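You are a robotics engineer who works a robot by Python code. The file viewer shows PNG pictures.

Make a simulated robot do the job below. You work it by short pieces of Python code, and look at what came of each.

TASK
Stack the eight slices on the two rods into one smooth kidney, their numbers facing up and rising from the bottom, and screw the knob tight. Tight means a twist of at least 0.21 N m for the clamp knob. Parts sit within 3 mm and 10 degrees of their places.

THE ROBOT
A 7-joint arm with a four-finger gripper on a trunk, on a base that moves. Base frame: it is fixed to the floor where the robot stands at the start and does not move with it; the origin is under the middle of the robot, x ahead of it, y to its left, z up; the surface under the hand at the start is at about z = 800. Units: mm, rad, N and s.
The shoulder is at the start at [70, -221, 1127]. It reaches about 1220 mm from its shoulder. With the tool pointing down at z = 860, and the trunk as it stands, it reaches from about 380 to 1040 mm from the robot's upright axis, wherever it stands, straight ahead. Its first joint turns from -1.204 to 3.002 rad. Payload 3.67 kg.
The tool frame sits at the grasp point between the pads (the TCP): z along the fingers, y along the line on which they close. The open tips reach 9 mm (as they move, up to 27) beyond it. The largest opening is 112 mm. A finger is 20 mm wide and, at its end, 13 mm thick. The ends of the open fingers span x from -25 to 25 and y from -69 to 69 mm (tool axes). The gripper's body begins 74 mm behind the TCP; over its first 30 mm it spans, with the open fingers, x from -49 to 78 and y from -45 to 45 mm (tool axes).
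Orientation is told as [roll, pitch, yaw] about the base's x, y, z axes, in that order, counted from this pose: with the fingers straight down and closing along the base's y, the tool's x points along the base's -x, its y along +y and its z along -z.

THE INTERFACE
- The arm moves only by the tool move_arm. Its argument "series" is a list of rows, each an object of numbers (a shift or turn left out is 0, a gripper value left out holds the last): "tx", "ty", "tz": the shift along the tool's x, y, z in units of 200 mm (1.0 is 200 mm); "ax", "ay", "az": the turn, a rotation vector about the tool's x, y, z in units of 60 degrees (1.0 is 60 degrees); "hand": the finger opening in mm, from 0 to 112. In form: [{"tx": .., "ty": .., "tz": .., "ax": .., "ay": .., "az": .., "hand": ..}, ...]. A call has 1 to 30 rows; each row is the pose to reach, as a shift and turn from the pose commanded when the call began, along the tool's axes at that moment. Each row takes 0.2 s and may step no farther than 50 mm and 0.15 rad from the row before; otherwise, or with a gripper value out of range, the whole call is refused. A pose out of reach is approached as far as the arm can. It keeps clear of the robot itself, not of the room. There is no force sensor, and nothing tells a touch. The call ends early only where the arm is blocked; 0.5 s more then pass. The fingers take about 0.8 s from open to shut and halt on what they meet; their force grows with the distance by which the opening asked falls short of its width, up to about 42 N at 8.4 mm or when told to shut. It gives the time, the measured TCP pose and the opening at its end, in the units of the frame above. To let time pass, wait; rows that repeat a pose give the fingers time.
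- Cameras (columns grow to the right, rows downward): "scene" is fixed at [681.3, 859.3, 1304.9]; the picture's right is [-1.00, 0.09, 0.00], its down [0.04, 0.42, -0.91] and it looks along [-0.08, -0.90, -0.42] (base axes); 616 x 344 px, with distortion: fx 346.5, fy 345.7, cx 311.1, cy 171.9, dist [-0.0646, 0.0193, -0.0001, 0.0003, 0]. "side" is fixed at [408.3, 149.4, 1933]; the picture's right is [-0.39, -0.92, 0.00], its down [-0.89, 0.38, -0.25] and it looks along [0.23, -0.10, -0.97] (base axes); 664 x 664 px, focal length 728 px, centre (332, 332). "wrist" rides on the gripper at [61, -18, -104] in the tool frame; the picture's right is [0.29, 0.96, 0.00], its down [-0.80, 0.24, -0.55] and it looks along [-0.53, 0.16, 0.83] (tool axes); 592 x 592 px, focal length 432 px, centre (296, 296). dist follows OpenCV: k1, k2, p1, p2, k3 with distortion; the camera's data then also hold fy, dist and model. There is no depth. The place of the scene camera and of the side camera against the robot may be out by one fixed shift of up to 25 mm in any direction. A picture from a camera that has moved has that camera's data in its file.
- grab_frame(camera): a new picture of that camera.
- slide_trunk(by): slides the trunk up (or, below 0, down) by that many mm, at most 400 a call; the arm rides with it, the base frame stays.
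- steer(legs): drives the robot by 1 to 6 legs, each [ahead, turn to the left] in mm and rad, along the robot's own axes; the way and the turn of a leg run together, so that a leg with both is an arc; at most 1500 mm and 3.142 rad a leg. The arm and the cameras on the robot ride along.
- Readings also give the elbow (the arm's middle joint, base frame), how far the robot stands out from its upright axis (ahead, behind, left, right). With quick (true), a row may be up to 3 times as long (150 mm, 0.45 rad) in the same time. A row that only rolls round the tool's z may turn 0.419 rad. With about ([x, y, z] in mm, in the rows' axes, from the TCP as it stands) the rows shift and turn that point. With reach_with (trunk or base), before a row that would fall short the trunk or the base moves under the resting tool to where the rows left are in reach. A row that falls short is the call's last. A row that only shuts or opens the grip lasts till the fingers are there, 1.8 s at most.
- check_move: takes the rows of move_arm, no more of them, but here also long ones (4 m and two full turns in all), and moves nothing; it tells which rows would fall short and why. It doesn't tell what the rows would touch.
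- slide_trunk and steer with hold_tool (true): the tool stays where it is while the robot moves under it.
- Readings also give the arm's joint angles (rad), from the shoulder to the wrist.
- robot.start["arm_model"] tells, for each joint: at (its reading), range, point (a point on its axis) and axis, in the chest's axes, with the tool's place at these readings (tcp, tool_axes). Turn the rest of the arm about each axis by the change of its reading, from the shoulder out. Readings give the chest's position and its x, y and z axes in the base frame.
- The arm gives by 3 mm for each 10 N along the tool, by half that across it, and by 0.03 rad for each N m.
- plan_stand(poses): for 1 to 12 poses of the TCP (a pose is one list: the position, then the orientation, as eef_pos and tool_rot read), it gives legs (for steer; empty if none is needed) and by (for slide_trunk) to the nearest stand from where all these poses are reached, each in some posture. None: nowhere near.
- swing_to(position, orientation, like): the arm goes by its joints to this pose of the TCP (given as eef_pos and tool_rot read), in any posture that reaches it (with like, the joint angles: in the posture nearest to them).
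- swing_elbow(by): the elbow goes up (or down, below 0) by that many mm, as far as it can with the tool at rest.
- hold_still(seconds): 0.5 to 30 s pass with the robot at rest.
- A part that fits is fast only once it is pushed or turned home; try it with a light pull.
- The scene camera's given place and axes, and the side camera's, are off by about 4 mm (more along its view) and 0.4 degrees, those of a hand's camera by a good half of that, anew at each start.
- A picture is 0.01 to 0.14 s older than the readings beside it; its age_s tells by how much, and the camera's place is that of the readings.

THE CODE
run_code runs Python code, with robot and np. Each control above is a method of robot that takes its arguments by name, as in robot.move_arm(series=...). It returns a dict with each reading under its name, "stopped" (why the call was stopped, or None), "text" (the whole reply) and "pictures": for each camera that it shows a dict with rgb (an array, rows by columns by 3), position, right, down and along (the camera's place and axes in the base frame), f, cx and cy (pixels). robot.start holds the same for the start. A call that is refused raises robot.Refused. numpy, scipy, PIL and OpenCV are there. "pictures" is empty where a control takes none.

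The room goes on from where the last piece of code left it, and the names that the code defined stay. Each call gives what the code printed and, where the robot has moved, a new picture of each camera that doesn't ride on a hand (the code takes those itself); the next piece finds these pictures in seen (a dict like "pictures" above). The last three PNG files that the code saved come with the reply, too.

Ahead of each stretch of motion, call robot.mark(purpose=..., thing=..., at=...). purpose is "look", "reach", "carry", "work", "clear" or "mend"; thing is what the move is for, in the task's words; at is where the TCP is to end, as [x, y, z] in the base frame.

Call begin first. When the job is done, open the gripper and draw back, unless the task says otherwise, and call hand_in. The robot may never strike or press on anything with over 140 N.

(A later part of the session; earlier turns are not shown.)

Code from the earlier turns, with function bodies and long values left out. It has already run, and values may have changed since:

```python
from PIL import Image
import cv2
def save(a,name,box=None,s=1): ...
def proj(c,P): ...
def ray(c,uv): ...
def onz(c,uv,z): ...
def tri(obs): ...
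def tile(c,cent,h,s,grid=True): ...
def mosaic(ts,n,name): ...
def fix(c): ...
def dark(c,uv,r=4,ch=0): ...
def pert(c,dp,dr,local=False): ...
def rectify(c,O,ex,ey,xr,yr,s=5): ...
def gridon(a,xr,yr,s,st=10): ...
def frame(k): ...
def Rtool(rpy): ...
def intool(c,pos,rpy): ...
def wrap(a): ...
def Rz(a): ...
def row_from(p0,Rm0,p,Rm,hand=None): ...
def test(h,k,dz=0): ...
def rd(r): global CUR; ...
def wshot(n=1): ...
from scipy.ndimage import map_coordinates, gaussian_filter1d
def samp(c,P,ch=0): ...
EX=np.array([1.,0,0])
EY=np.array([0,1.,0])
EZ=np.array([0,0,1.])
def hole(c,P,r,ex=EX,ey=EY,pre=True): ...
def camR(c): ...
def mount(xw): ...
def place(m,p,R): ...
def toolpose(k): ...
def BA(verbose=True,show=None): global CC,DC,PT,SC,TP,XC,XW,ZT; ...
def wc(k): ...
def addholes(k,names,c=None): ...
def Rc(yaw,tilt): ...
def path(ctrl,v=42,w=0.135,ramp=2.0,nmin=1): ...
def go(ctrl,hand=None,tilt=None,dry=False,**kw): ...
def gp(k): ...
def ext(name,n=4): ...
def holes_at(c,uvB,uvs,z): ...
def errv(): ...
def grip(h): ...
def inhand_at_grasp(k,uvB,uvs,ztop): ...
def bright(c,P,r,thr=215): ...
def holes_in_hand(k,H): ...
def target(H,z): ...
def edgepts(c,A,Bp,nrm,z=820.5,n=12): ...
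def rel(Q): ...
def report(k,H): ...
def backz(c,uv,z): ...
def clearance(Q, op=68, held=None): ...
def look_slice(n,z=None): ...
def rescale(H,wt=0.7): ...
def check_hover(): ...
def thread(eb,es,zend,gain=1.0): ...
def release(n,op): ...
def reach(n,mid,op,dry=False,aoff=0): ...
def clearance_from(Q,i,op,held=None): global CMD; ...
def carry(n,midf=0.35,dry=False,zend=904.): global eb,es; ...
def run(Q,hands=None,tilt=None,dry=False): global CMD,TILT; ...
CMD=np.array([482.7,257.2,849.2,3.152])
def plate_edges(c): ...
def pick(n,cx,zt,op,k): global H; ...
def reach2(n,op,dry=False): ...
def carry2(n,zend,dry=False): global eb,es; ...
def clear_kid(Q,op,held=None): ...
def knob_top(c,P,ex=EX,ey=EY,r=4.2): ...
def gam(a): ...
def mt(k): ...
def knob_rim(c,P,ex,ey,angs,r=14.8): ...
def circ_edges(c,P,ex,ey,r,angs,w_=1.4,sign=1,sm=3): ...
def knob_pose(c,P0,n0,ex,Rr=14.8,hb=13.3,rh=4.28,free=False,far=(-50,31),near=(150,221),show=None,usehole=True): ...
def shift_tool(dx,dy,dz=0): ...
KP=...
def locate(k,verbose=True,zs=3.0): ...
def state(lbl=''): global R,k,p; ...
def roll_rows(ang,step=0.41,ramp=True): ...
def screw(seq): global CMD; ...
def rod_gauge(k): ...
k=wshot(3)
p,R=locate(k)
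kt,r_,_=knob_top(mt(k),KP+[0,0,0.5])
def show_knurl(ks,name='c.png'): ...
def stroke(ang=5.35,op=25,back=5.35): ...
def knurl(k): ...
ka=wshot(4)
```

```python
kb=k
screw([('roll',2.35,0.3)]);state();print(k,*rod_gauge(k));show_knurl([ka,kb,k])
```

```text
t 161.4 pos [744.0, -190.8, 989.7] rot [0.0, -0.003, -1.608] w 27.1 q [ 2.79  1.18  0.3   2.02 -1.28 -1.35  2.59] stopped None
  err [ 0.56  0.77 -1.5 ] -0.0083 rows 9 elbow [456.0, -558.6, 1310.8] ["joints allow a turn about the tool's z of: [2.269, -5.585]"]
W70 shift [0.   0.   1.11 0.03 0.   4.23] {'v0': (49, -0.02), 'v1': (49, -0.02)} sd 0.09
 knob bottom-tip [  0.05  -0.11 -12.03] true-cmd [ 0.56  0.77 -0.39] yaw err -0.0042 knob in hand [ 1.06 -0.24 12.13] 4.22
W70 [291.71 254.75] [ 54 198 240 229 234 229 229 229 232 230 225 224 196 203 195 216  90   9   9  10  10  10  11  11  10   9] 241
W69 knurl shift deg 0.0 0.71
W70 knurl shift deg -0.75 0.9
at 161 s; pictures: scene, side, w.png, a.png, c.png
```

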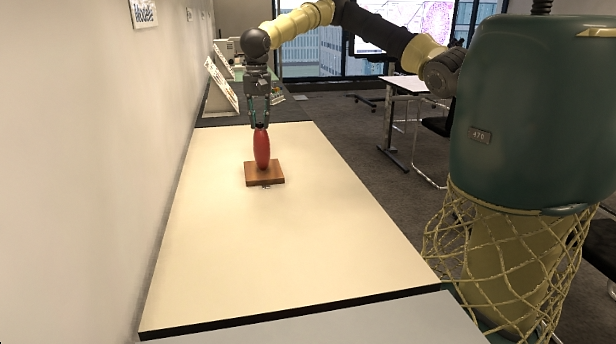

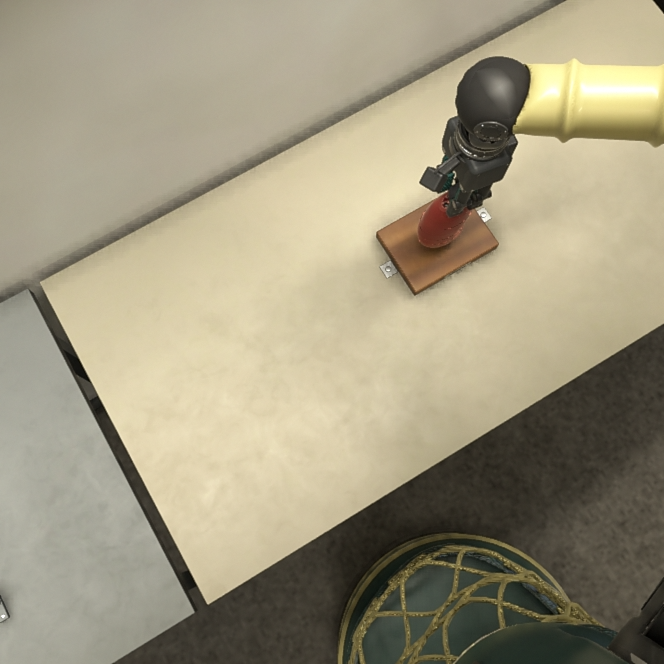

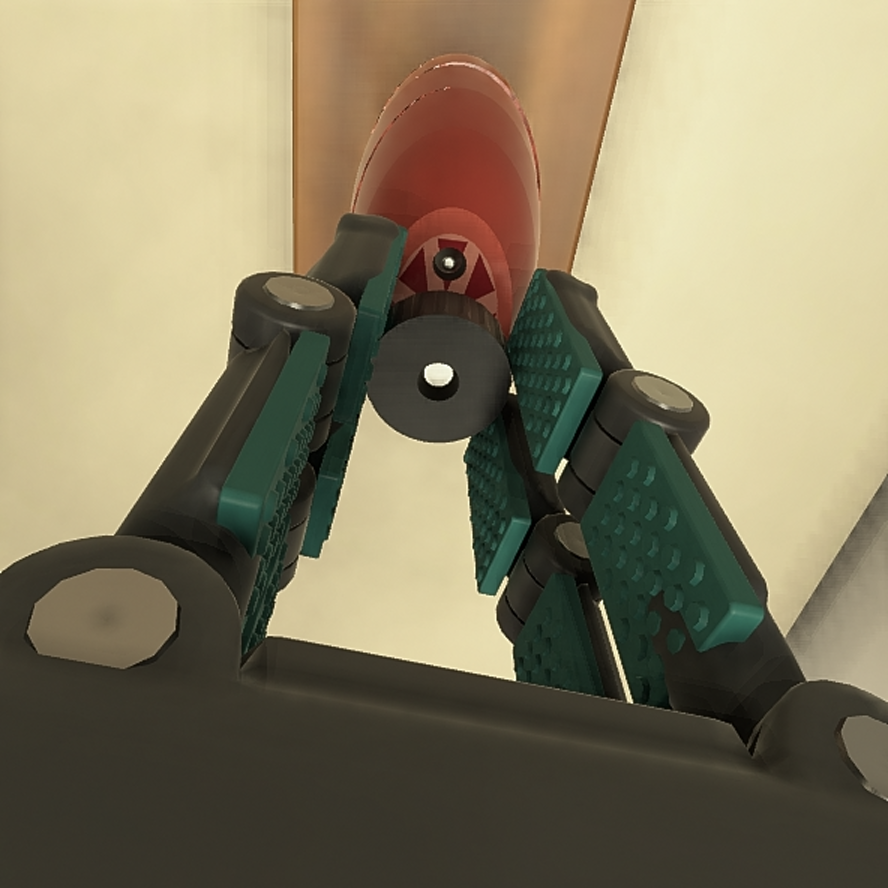

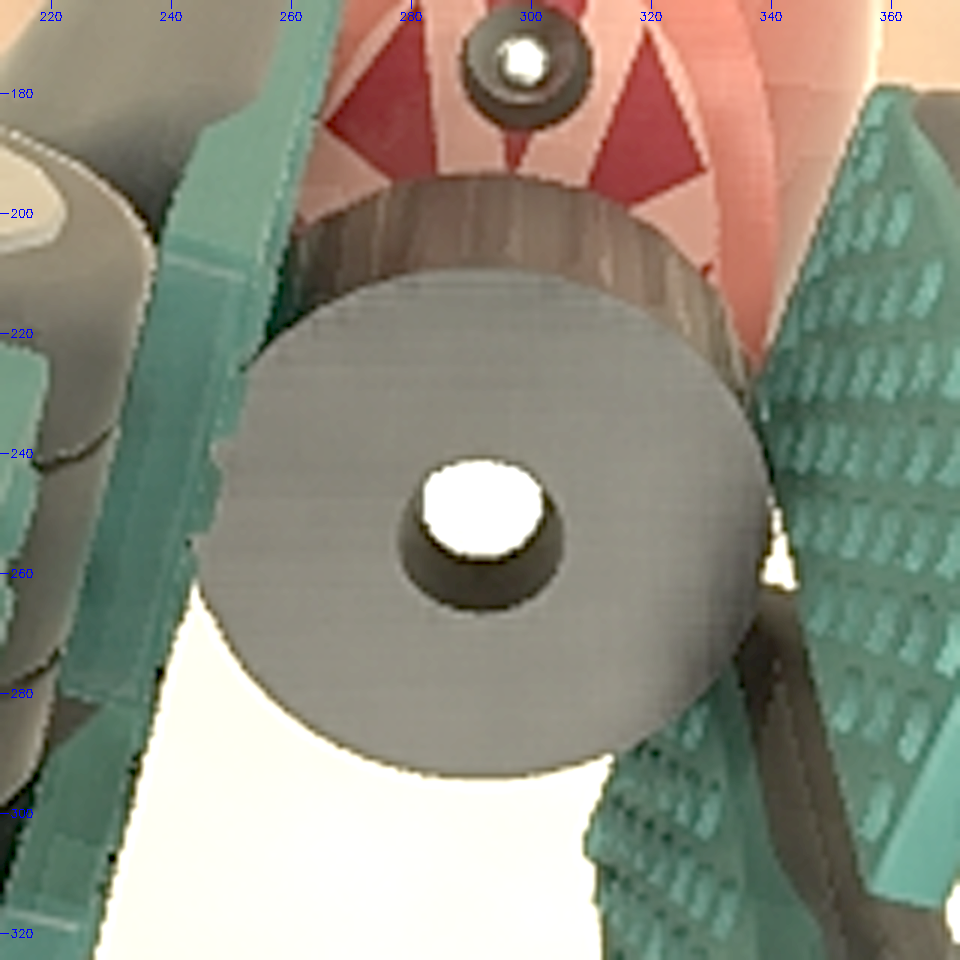

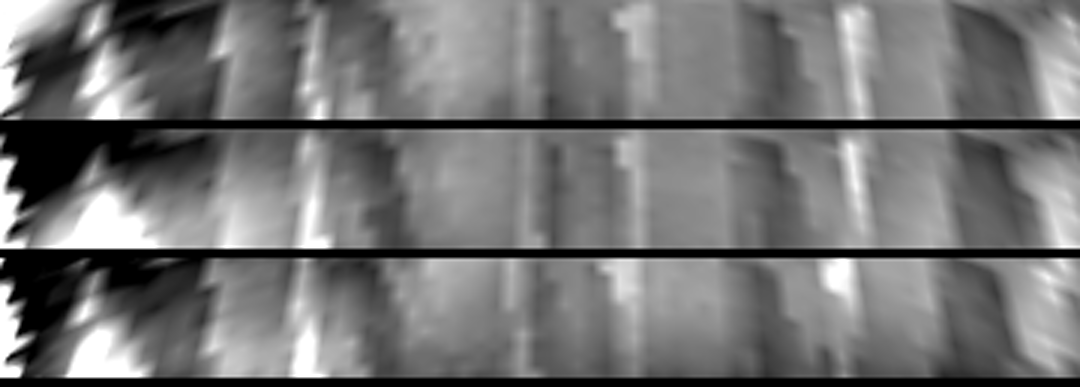

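```python
screw([('hand',38),('roll',-5.35,0.41),('hand',25)]);state('gripped');ka=k
screw([('roll',1.0,0.25)]);state();print(k,*rod_gauge(k));show_knurl([ka,k])
```

```text
t 166.1 pos [744.4, -191.4, 991.5] rot [-0.002, -0.004, -2.534] w 28.2 q [ 2.6   1.31  0.58  2.02 -1.36 -1.5  -2.73] stopped None
  err [0.96 0.17 0.3 ] -0.0011 rows 17 elbow [465.0, -576.8, 1242.5] ["joints allow a turn about the tool's z of: [5.76, -0.175]"]
W71 shift [ 0.46  1.24  0.84  0.06 -0.03  2.42] {'u0': (52, 0.01), 'v0': (49, -0.0), 'v1': (25, -0.0)} sd 0.05
gripped knob bottom-tip [  0.83   0.53 -10.5 ] true-cmd [1.41 1.41 1.14] yaw err 0.0017 knob in hand [ 1.07 -0.37 12.13] 3.97
t 167.5 pos [744.2, -191.9, 991.3] rot [-0.001, -0.001, 2.753] w 27.5 q [ 2.61  1.31  0.57  2.02 -1.36 -1.49 -1.74] stopped None
  err [ 0.76 -0.33  0.1 ] 0.0027 rows 5 elbow [459.7, -578.6, 1245.3] ["joints allow a turn about the tool's z of: [6.283, -1.222]"]
W72 shift [ 0.05  0.55 -0.5   0.03  0.02  0.93] {'u0': (114, -0.0), 'v1': (3, -0.06)} sd 0.08
 knob bottom-tip [  0.26  -0.57 -12.04] true-cmd [ 0.8   0.22 -0.4 ] yaw err 0.002 knob in hand [ 1.26 -0.38 12.13] 3.93
W72 [291.44 254.1 ] [89 83 69 81 74 62 66 55 57 47 51 27 32 17 19  9  9  9  7  7  8  8  9  8 12 21] 241
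W72 knurl shift deg -1.5 0.86
at 167 s; pictures: scene, side, w.png, a.png, c.png
```

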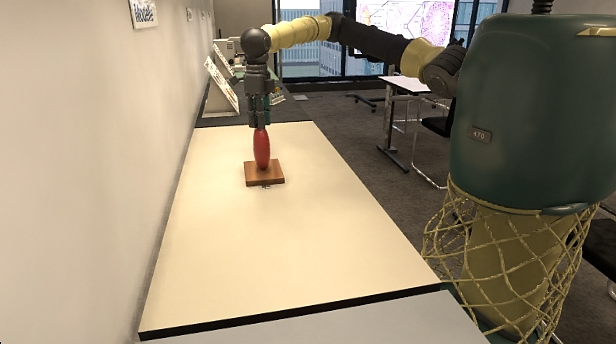

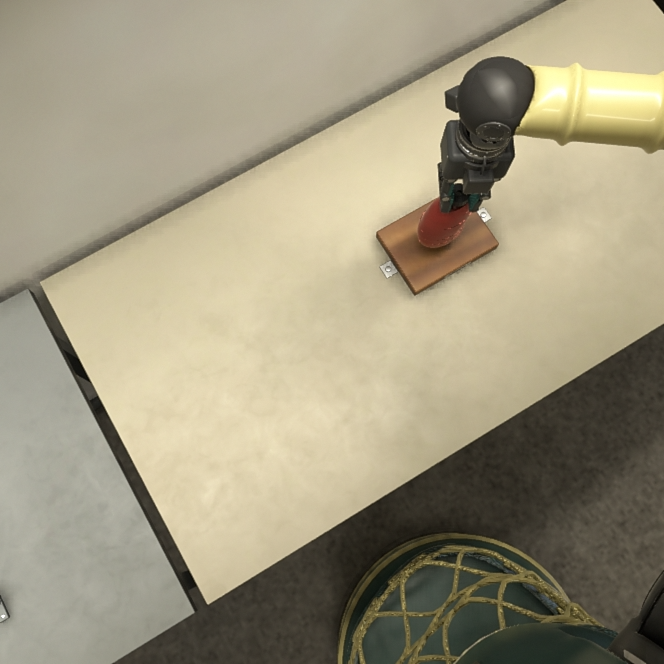

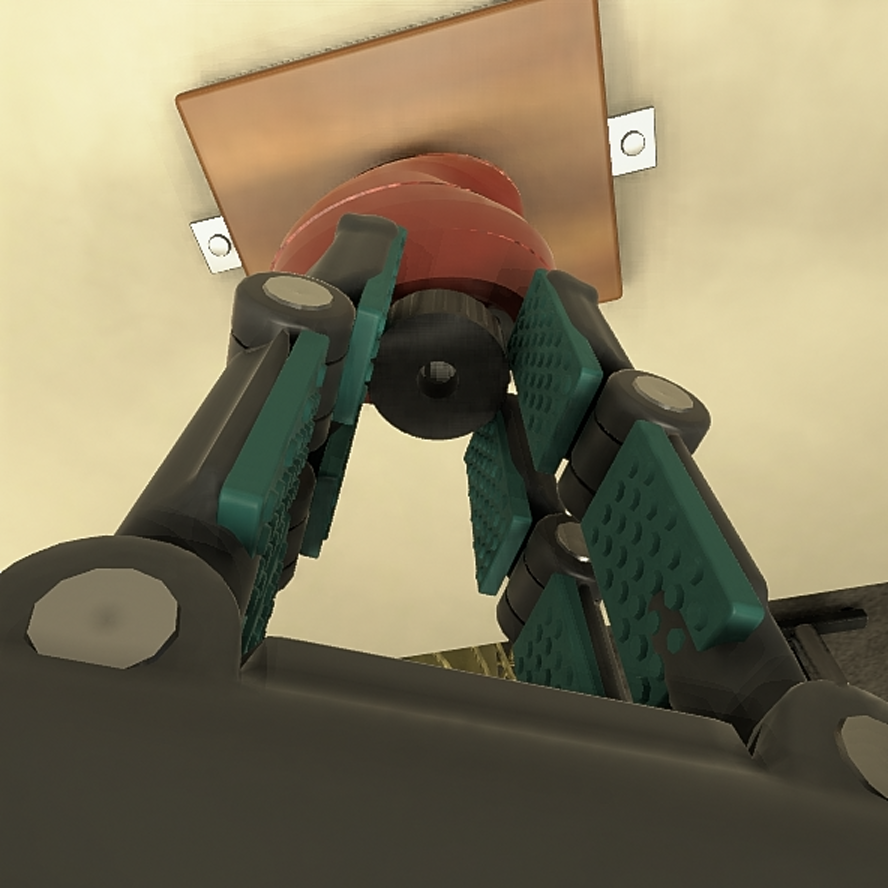

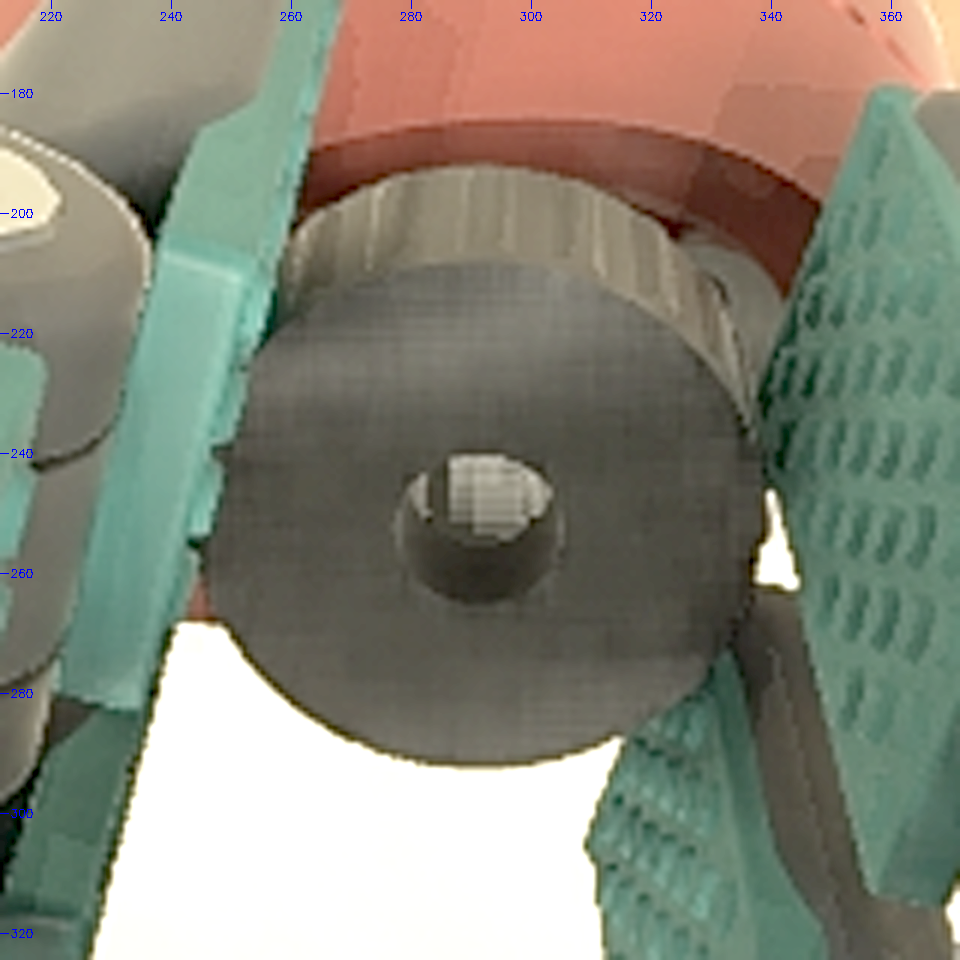

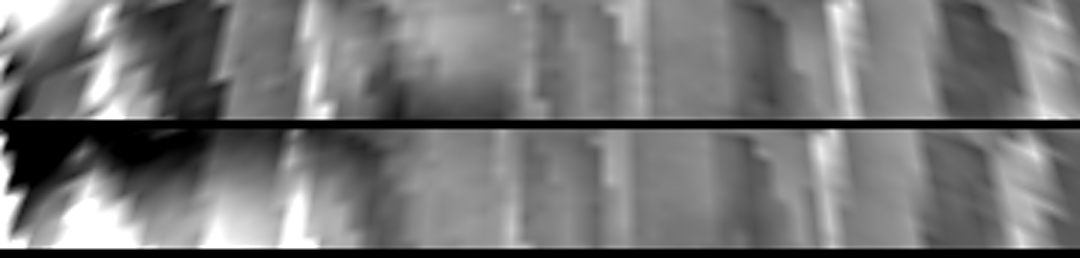

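```python
kb=k
screw([('roll',0.785,0.2)]);state();print(k,*rod_gauge(k));show_knurl([ka,kb,k])
```

```text
t 168.8 pos [744.0, -191.9, 991.2] rot [0.0, 0.004, 1.963] w 27.5 q [ 2.64  1.3   0.52  2.02 -1.35 -1.48 -0.95] stopped None
  err [ 0.56 -0.33  0.  ] -0.0023 rows 5 elbow [458.3, -573.9, 1251.4] ["joints allow a turn about the tool's z of: [4.014, -1.92]"]
W73 shift [ 0.27  0.97  0.79  0.03 -0.02  1.14] {'u0': (61, -0.0), 'v0': (58, -0.01), 'v1': (31, 0.0)} sd 0.05
 knob bottom-tip [  0.34  -0.27 -10.85] true-cmd [0.82 0.64 0.79] yaw err -0.0023 knob in hand [ 1.41 -0.46 12.13] 4.06
W73 [291.32 253.61] [113 239 231 221 222 213 213 213 210 214 204 206 185 198 182 203  72   6   9   9  10  11  12  12   9  35] 240
W72 knurl shift deg -1.5 0.86
W73 knurl shift deg 0.0 0.97
at 169 s; pictures: scene, side, w.png, a.png, c.png
```

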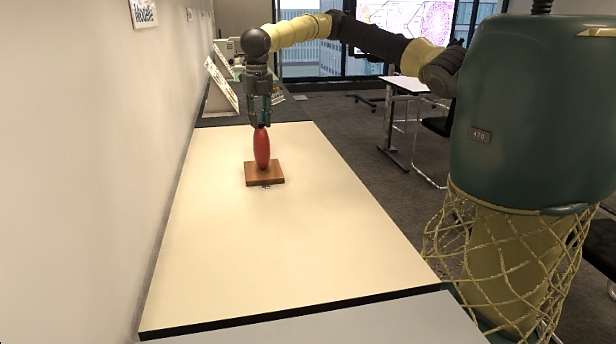

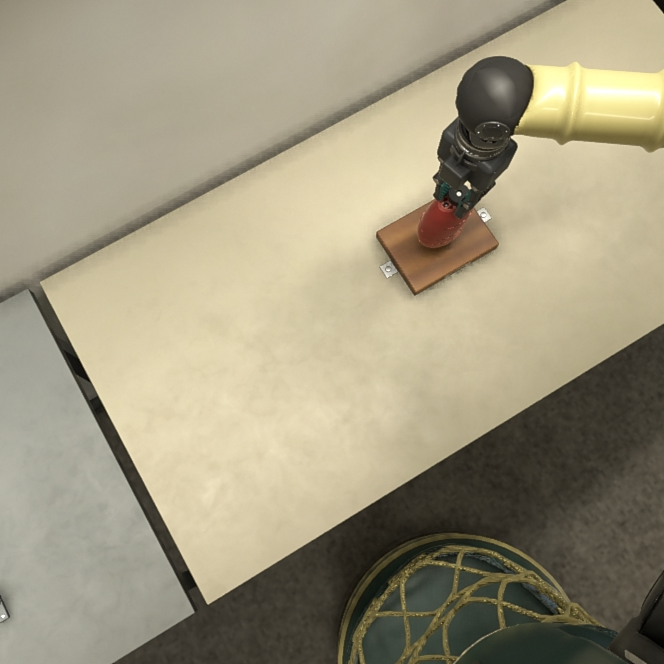

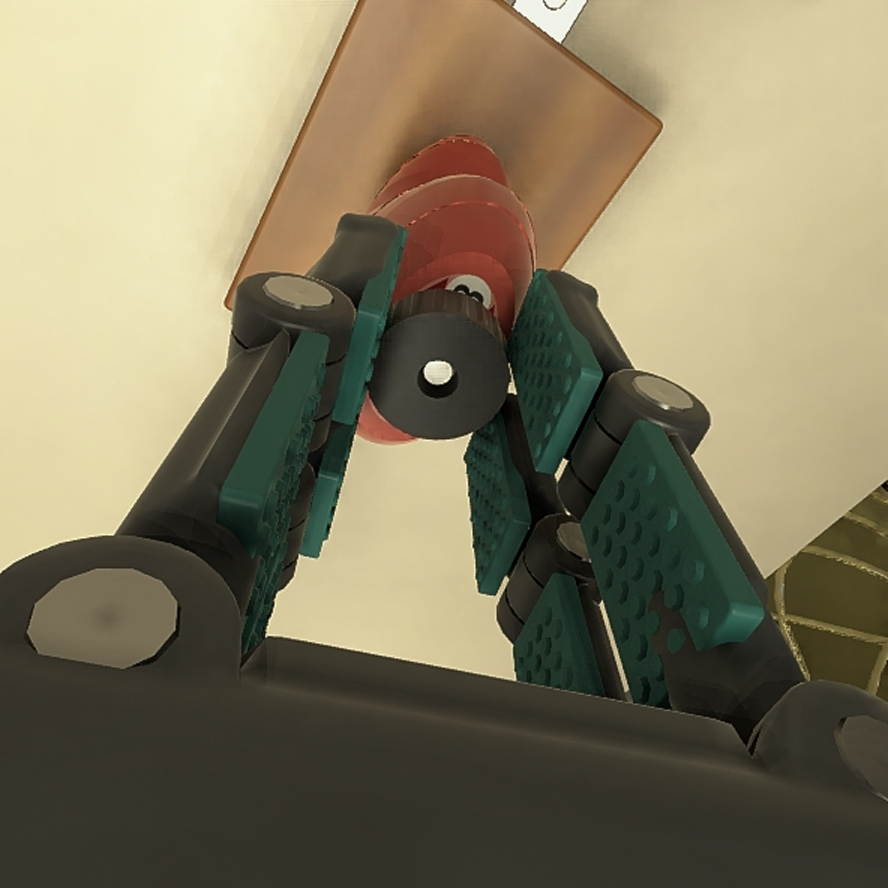

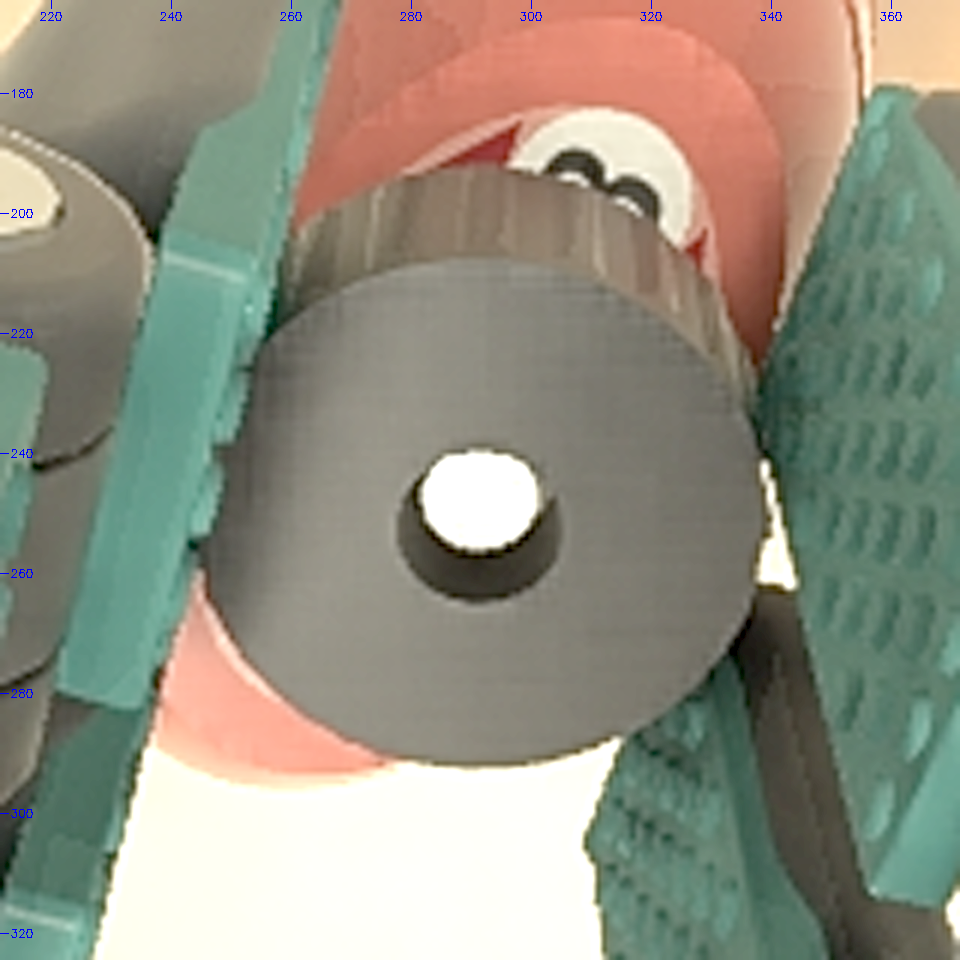

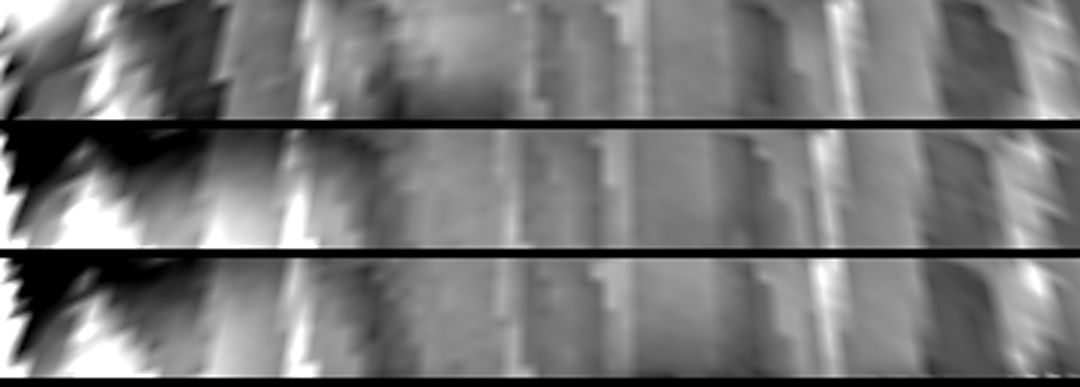

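```python
kb=k
screw([('roll',1.1,0.25)]);state();print(k,*rod_gauge(k));show_knurl([kb,k])
```

```text
t 170.3 pos [744.0, -190.7, 990.9] rot [-0.005, -0.002, 0.86] w 27.5 q [ 2.69  1.28  0.47  2.03 -1.34 -1.45  0.15] stopped None
  err [ 0.56  0.87 -0.3 ] -0.0053 rows 6 elbow [457.8, -575.9, 1265.1] ["joints allow a turn about the tool's z of: [4.712, -3.142]"]
W74 shift [-0.24 -0.24  0.63  0.02  0.01  3.59] {'u0': (59, -0.01), 'v0': (29, -0.0), 'v1': (62, -0.02)} sd 0.08
 knob bottom-tip [ -0.05  -0.19 -11.31] true-cmd [0.32 0.63 0.33] yaw err -0.0023 knob in hand [ 1.49 -0.57 12.13] 4.0
W74 [291.05 253.28] [112 134 129 120 115 121 124 123 131 134 131 131 131 136 143 173  34   2   6   7   7   8  10   8   7  51] 240
W74 knurl shift deg -0.5 0.96
at 170 s; pictures: scene, side, w.png, a.png, c.png
```

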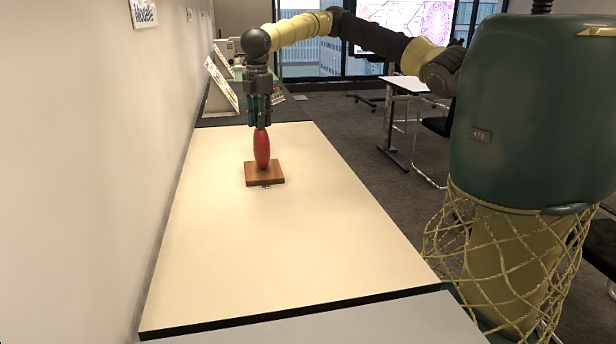

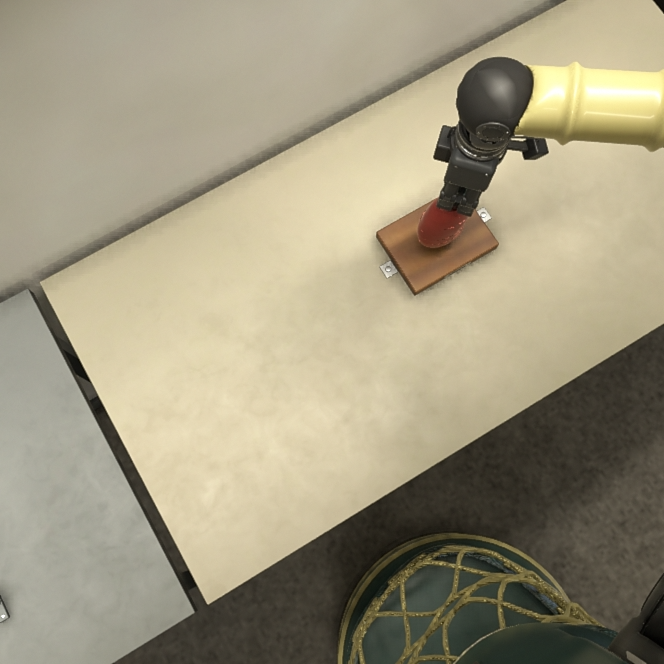

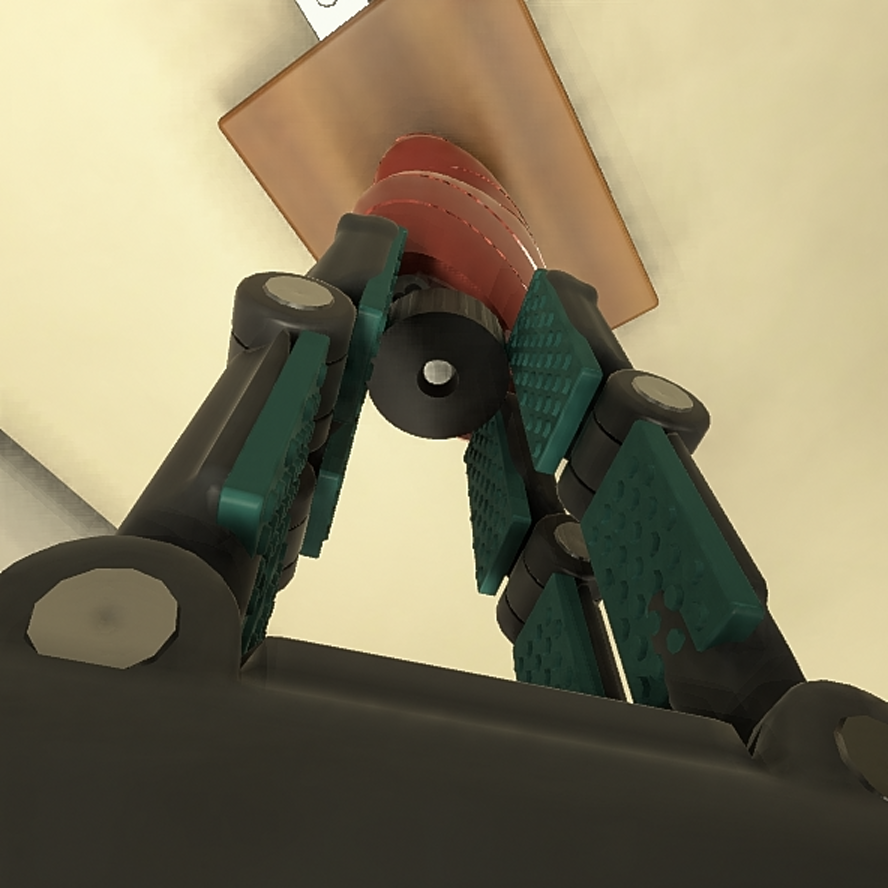

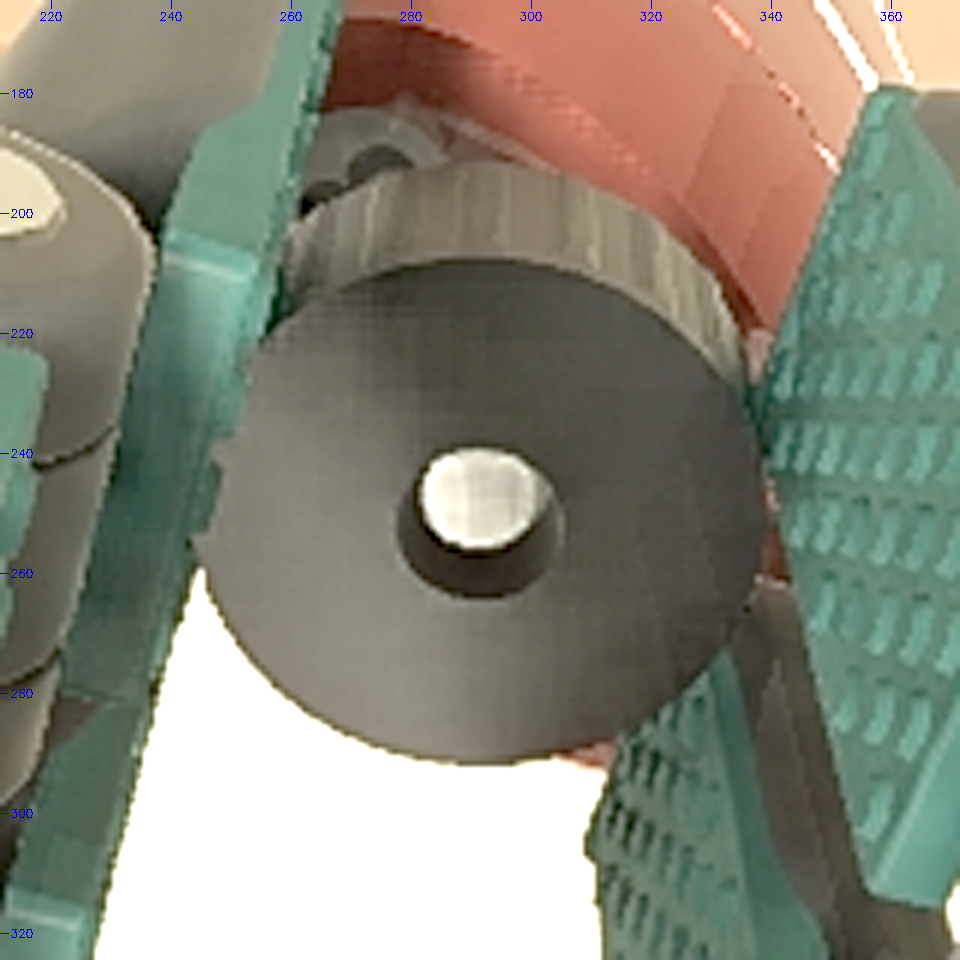

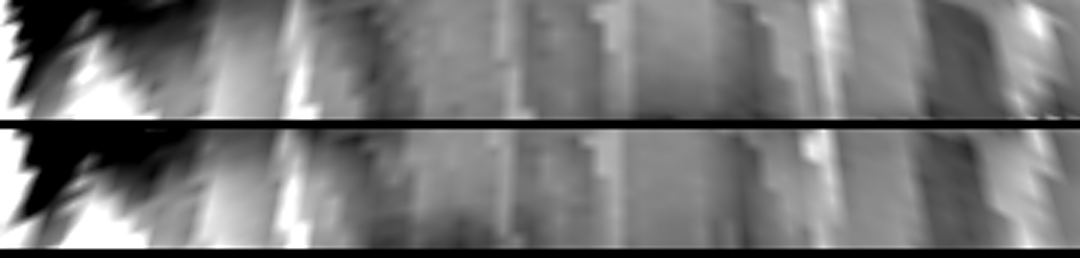

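```python
def knurl_shift(ka,kb):
    pr=[]
    for kk in(ka,kb):
        g=knurl(kk)[0].mean(0);pr.append((g/gaussian_filter1d(g,24)-1))
    a,b=pr;sh=np.arange(-38,39);cc=[np.corrcoef(a[70:-40],b[70+s:len(b)-40+s])[0,1] for s in sh]
    return sh[np.argmax(cc)]*0.25,max(cc)
def yawerr(): return wrap(np.arctan2(-R[1,0],-R[0,0])-CMD[3])
ks=[k]
for ang in(1.1,1.37):
    screw([('roll',ang,0.28)]);state();ks.append(k);s_=knurl_shift(ks[-2],k);print(s_)
    if abs(s_[0])>1.2 or yawerr()>0.004: break
show_knurl(ks);print(k,*rod_gauge(k))
```

```text
t 171.7 pos [744.2, -190.8, 990.7] rot [0.003, -0.003, -0.24] w 27.5 q [ 2.72  1.25  0.41  2.02 -1.32 -1.42  1.24] stopped None
  err [ 0.76  0.77 -0.5 ] -0.0053 rows 5 elbow [454.2, -567.3, 1274.5] ["joints allow a turn about the tool's z of: [3.491, -4.189]"]
W75 shift [-0.14 -0.07 -0.42 -0.    0.05  1.49] {'u0': (78, -0.01), 'v0': (5, 0.03)} sd 0.28
 knob bottom-tip [  0.23  -0.03 -12.56] true-cmd [ 0.62  0.7  -0.92] yaw err -0.0041 knob in hand [ 1.54 -0.41 12.13] 3.94
(np.float64(-1.25), np.float64(0.9349781442518279))
W75 knurl shift deg -1.25 0.92
W75 [291.63 253.28] [32 31 30 29 28 27 25 30 27 46 42 37 63 63 68 78 15  3  6  6  7  8  9  8  9 41] 240
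at 172 s; pictures: scene, side, w.png, a.png, c.png
```

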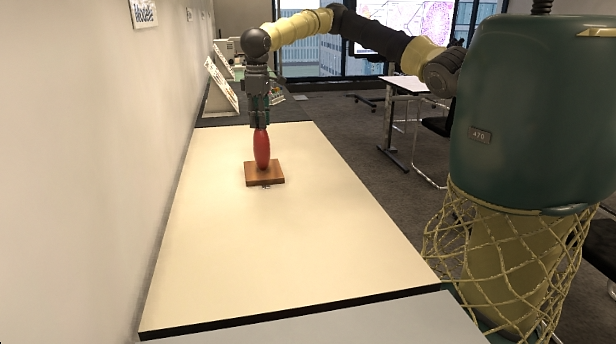

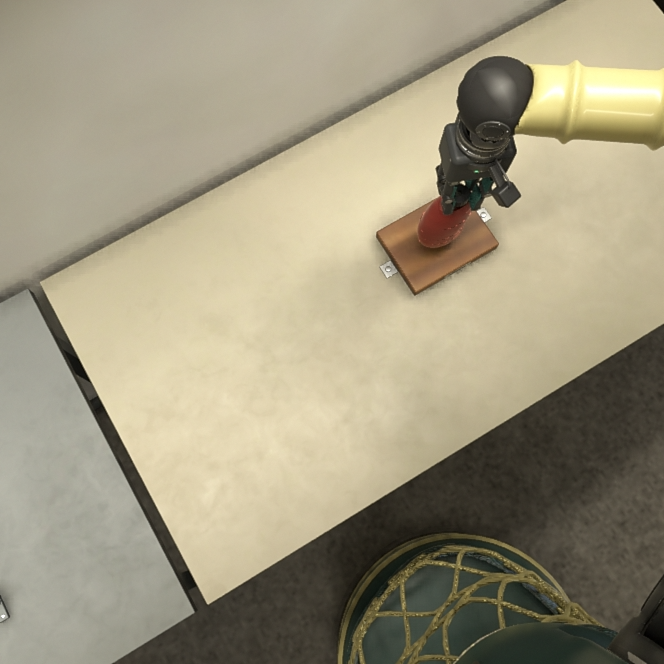

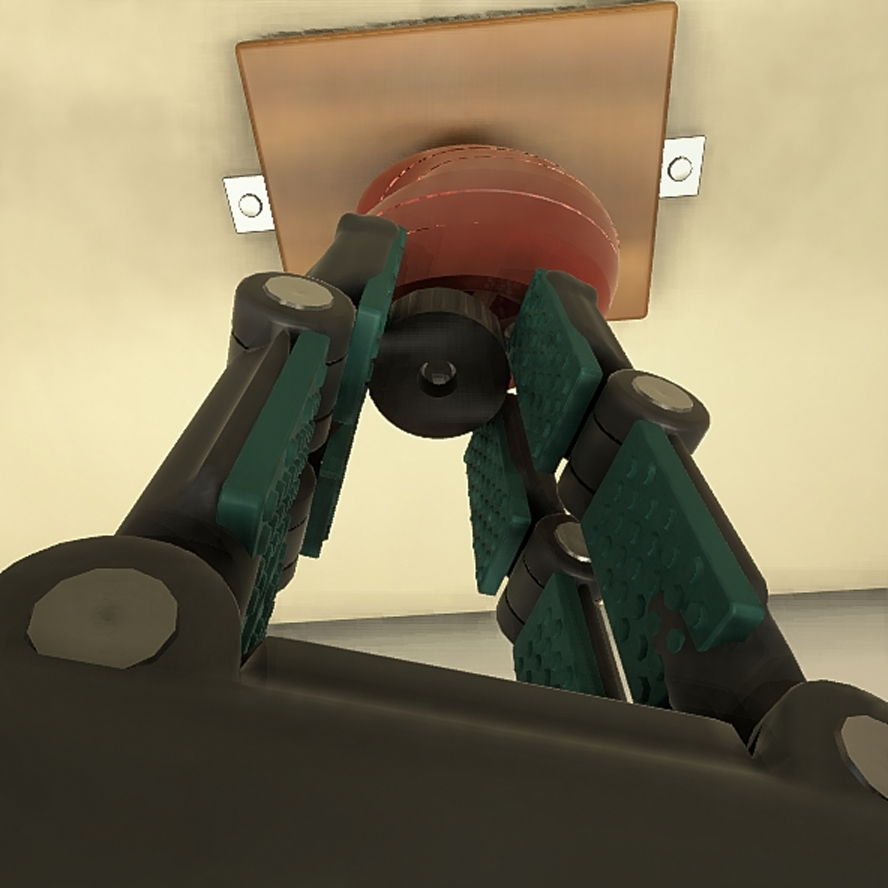

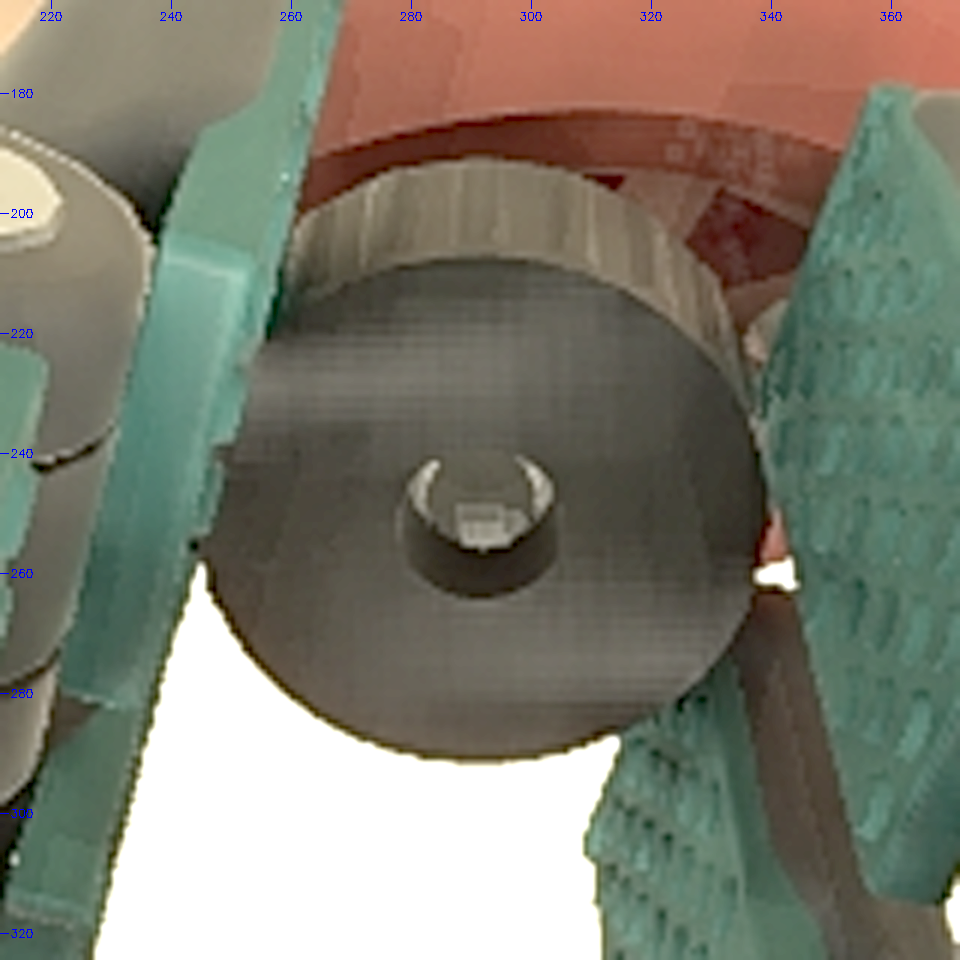

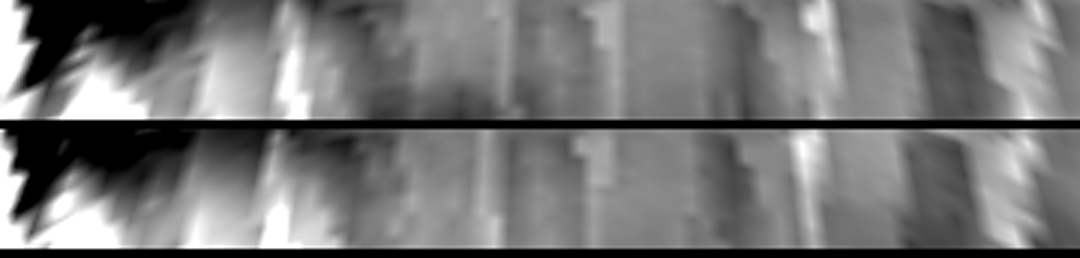

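```python
ks=[k]
screw([('roll',1.37,0.28)]);state();ks.append(k);print(knurl_shift(ks[-2],k))
show_knurl(ks);print(k,*rod_gauge(k))
```

```text
t 173.3 pos [744.0, -190.6, 990.5] rot [0.001, 0.005, -1.609] w 27.5 q [ 2.79  1.19  0.3   2.03 -1.28 -1.35  2.59] stopped None
  err [ 0.56  0.97 -0.7 ] -0.0043 rows 6 elbow [452.4, -561.9, 1304.4] ["joints allow a turn about the tool's z of: [2.269, -5.585]"]
W76 shift [-0.1  -0.01  1.02  0.    0.    1.7 ] {'v0': (49, -0.01), 'v1': (49, -0.01)} sd 0.11
 knob bottom-tip [  0.04   0.3  -11.32] true-cmd [0.45 0.95 0.32] yaw err -0.0026 knob in hand [ 1.57 -0.43 12.13] 4.23
(np.float64(-1.5), np.float64(0.9138618322069857))
W76 knurl shift deg -1.5 0.91
W76 [291.58 253.17] [ 58 242 232 229 225 229 228 228 228 230 228 230 231 224 224 225 236 155  27  11  15  14  13  13  10  18] 240
at 173 s; pictures: scene, side, w.png, a.png, c.png
```

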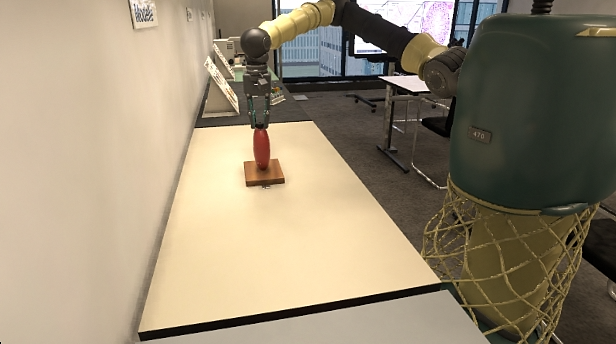

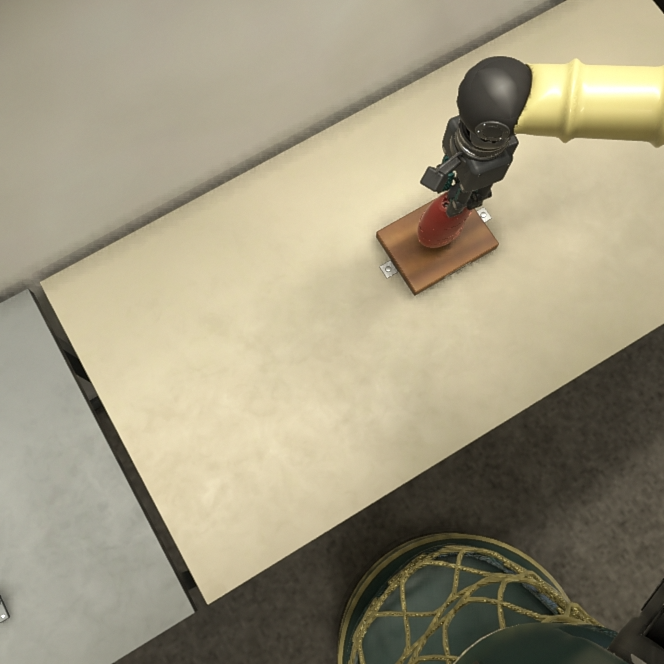

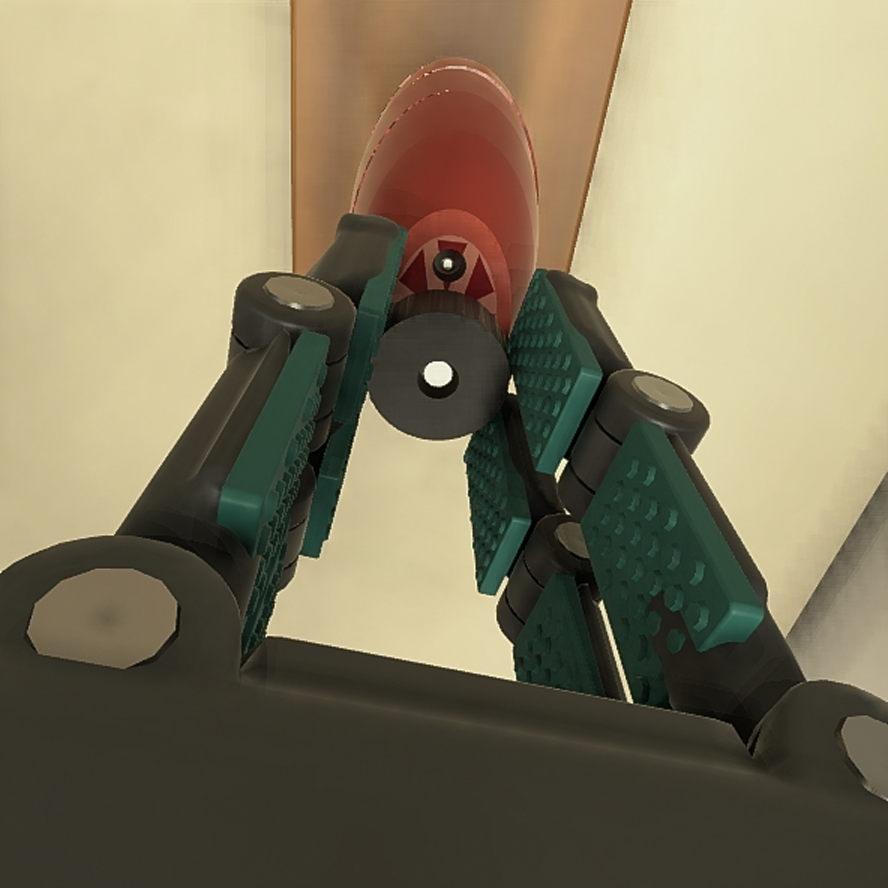

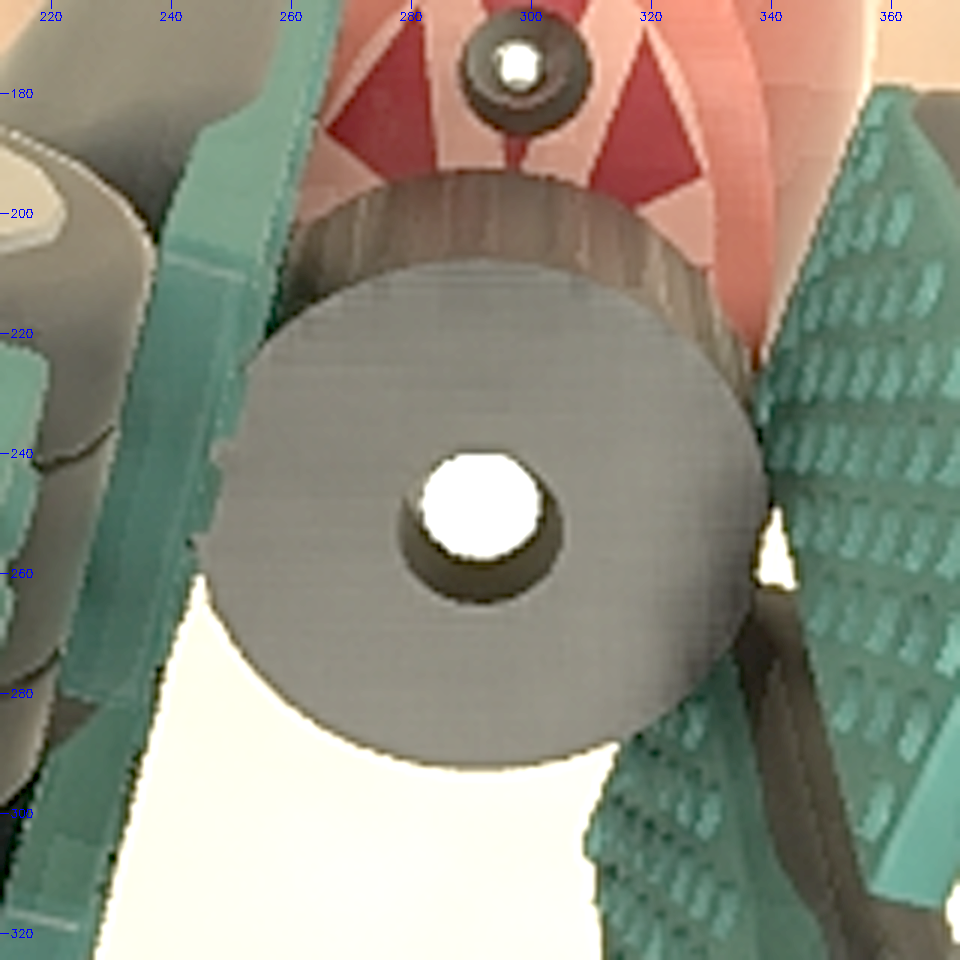

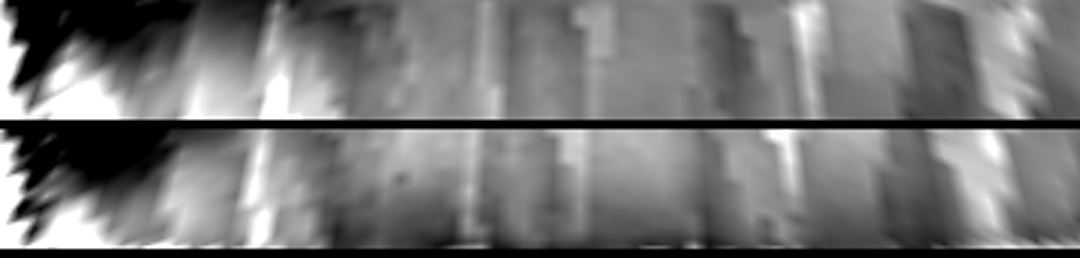

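```python
screw([('hand',38),('roll',-5.35,0.41),('hand',25)]);state('gripped');ks=[k]
for ang in(1.1,1.1,1.1):
    screw([('roll',ang,0.28)]);state();ks.append(k);s_=knurl_shift(ks[-2],k);print(s_,*rod_gauge(k))
    if abs(s_[0])>2.2 or yawerr()>0.0045: break
show_knurl(ks)
```

```text
t 177.6 pos [744.7, -190.8, 990.3] rot [-0.003, 0.003, -2.537] w 27.9 q [ 2.6   1.32  0.59  2.02 -1.36 -1.5  -2.73] stopped None
  err [ 1.26  0.77 -0.9 ] 0.0009 rows 17 elbow [461.8, -578.4, 1237.1] ["joints allow a turn about the tool's z of: [5.76, -0.175]"]
W77 shift [-0.22  0.94  2.1   0.06  0.03  1.92] {'u0': (50, 0.0), 'v0': (50, -0.0), 'v1': (26, -0.01)} sd 0.04
gripped knob bottom-tip [  0.55   1.01 -10.44] true-cmd [1.04 1.71 1.2 ] yaw err 0.0028 knob in hand [ 1.25 -0.54 12.13] 3.85
t 179.0 pos [744.2, -191.2, 989.9] rot [-0.001, 0.003, 2.647] w 26.8 q [ 2.62  1.3   0.55  2.02 -1.36 -1.49 -1.63] stopped None
  err [ 0.76  0.37 -1.3 ] 0.0017 rows 5 elbow [461.1, -577.4, 1246.9] ["joints allow a turn about the tool's z of: [6.283, -1.396]"]
W78 shift [-0.33 -0.18  0.27 -0.02  0.06  3.62] {'u0': (107, 0.01), 'v1': (6, -0.0)} sd 0.07
 knob bottom-tip [ -0.01  -0.67 -12.68] true-cmd [ 0.43  0.19 -1.03] yaw err 0.0047 knob in hand [ 1.79 -0.56 12.13] 3.91
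(np.float64(-7.0), np.float64(0.7557307804035462)) [291.37 252.46] [46 92 68 88 76 86 84 83 83 83 86 67 71 52 62 36 45  9  7  8  8  8  9 10  9 21] 239
W78 knurl shift deg -7.0 0.83
at 179 s; pictures: scene, side, w.png, a.png, c.png
```

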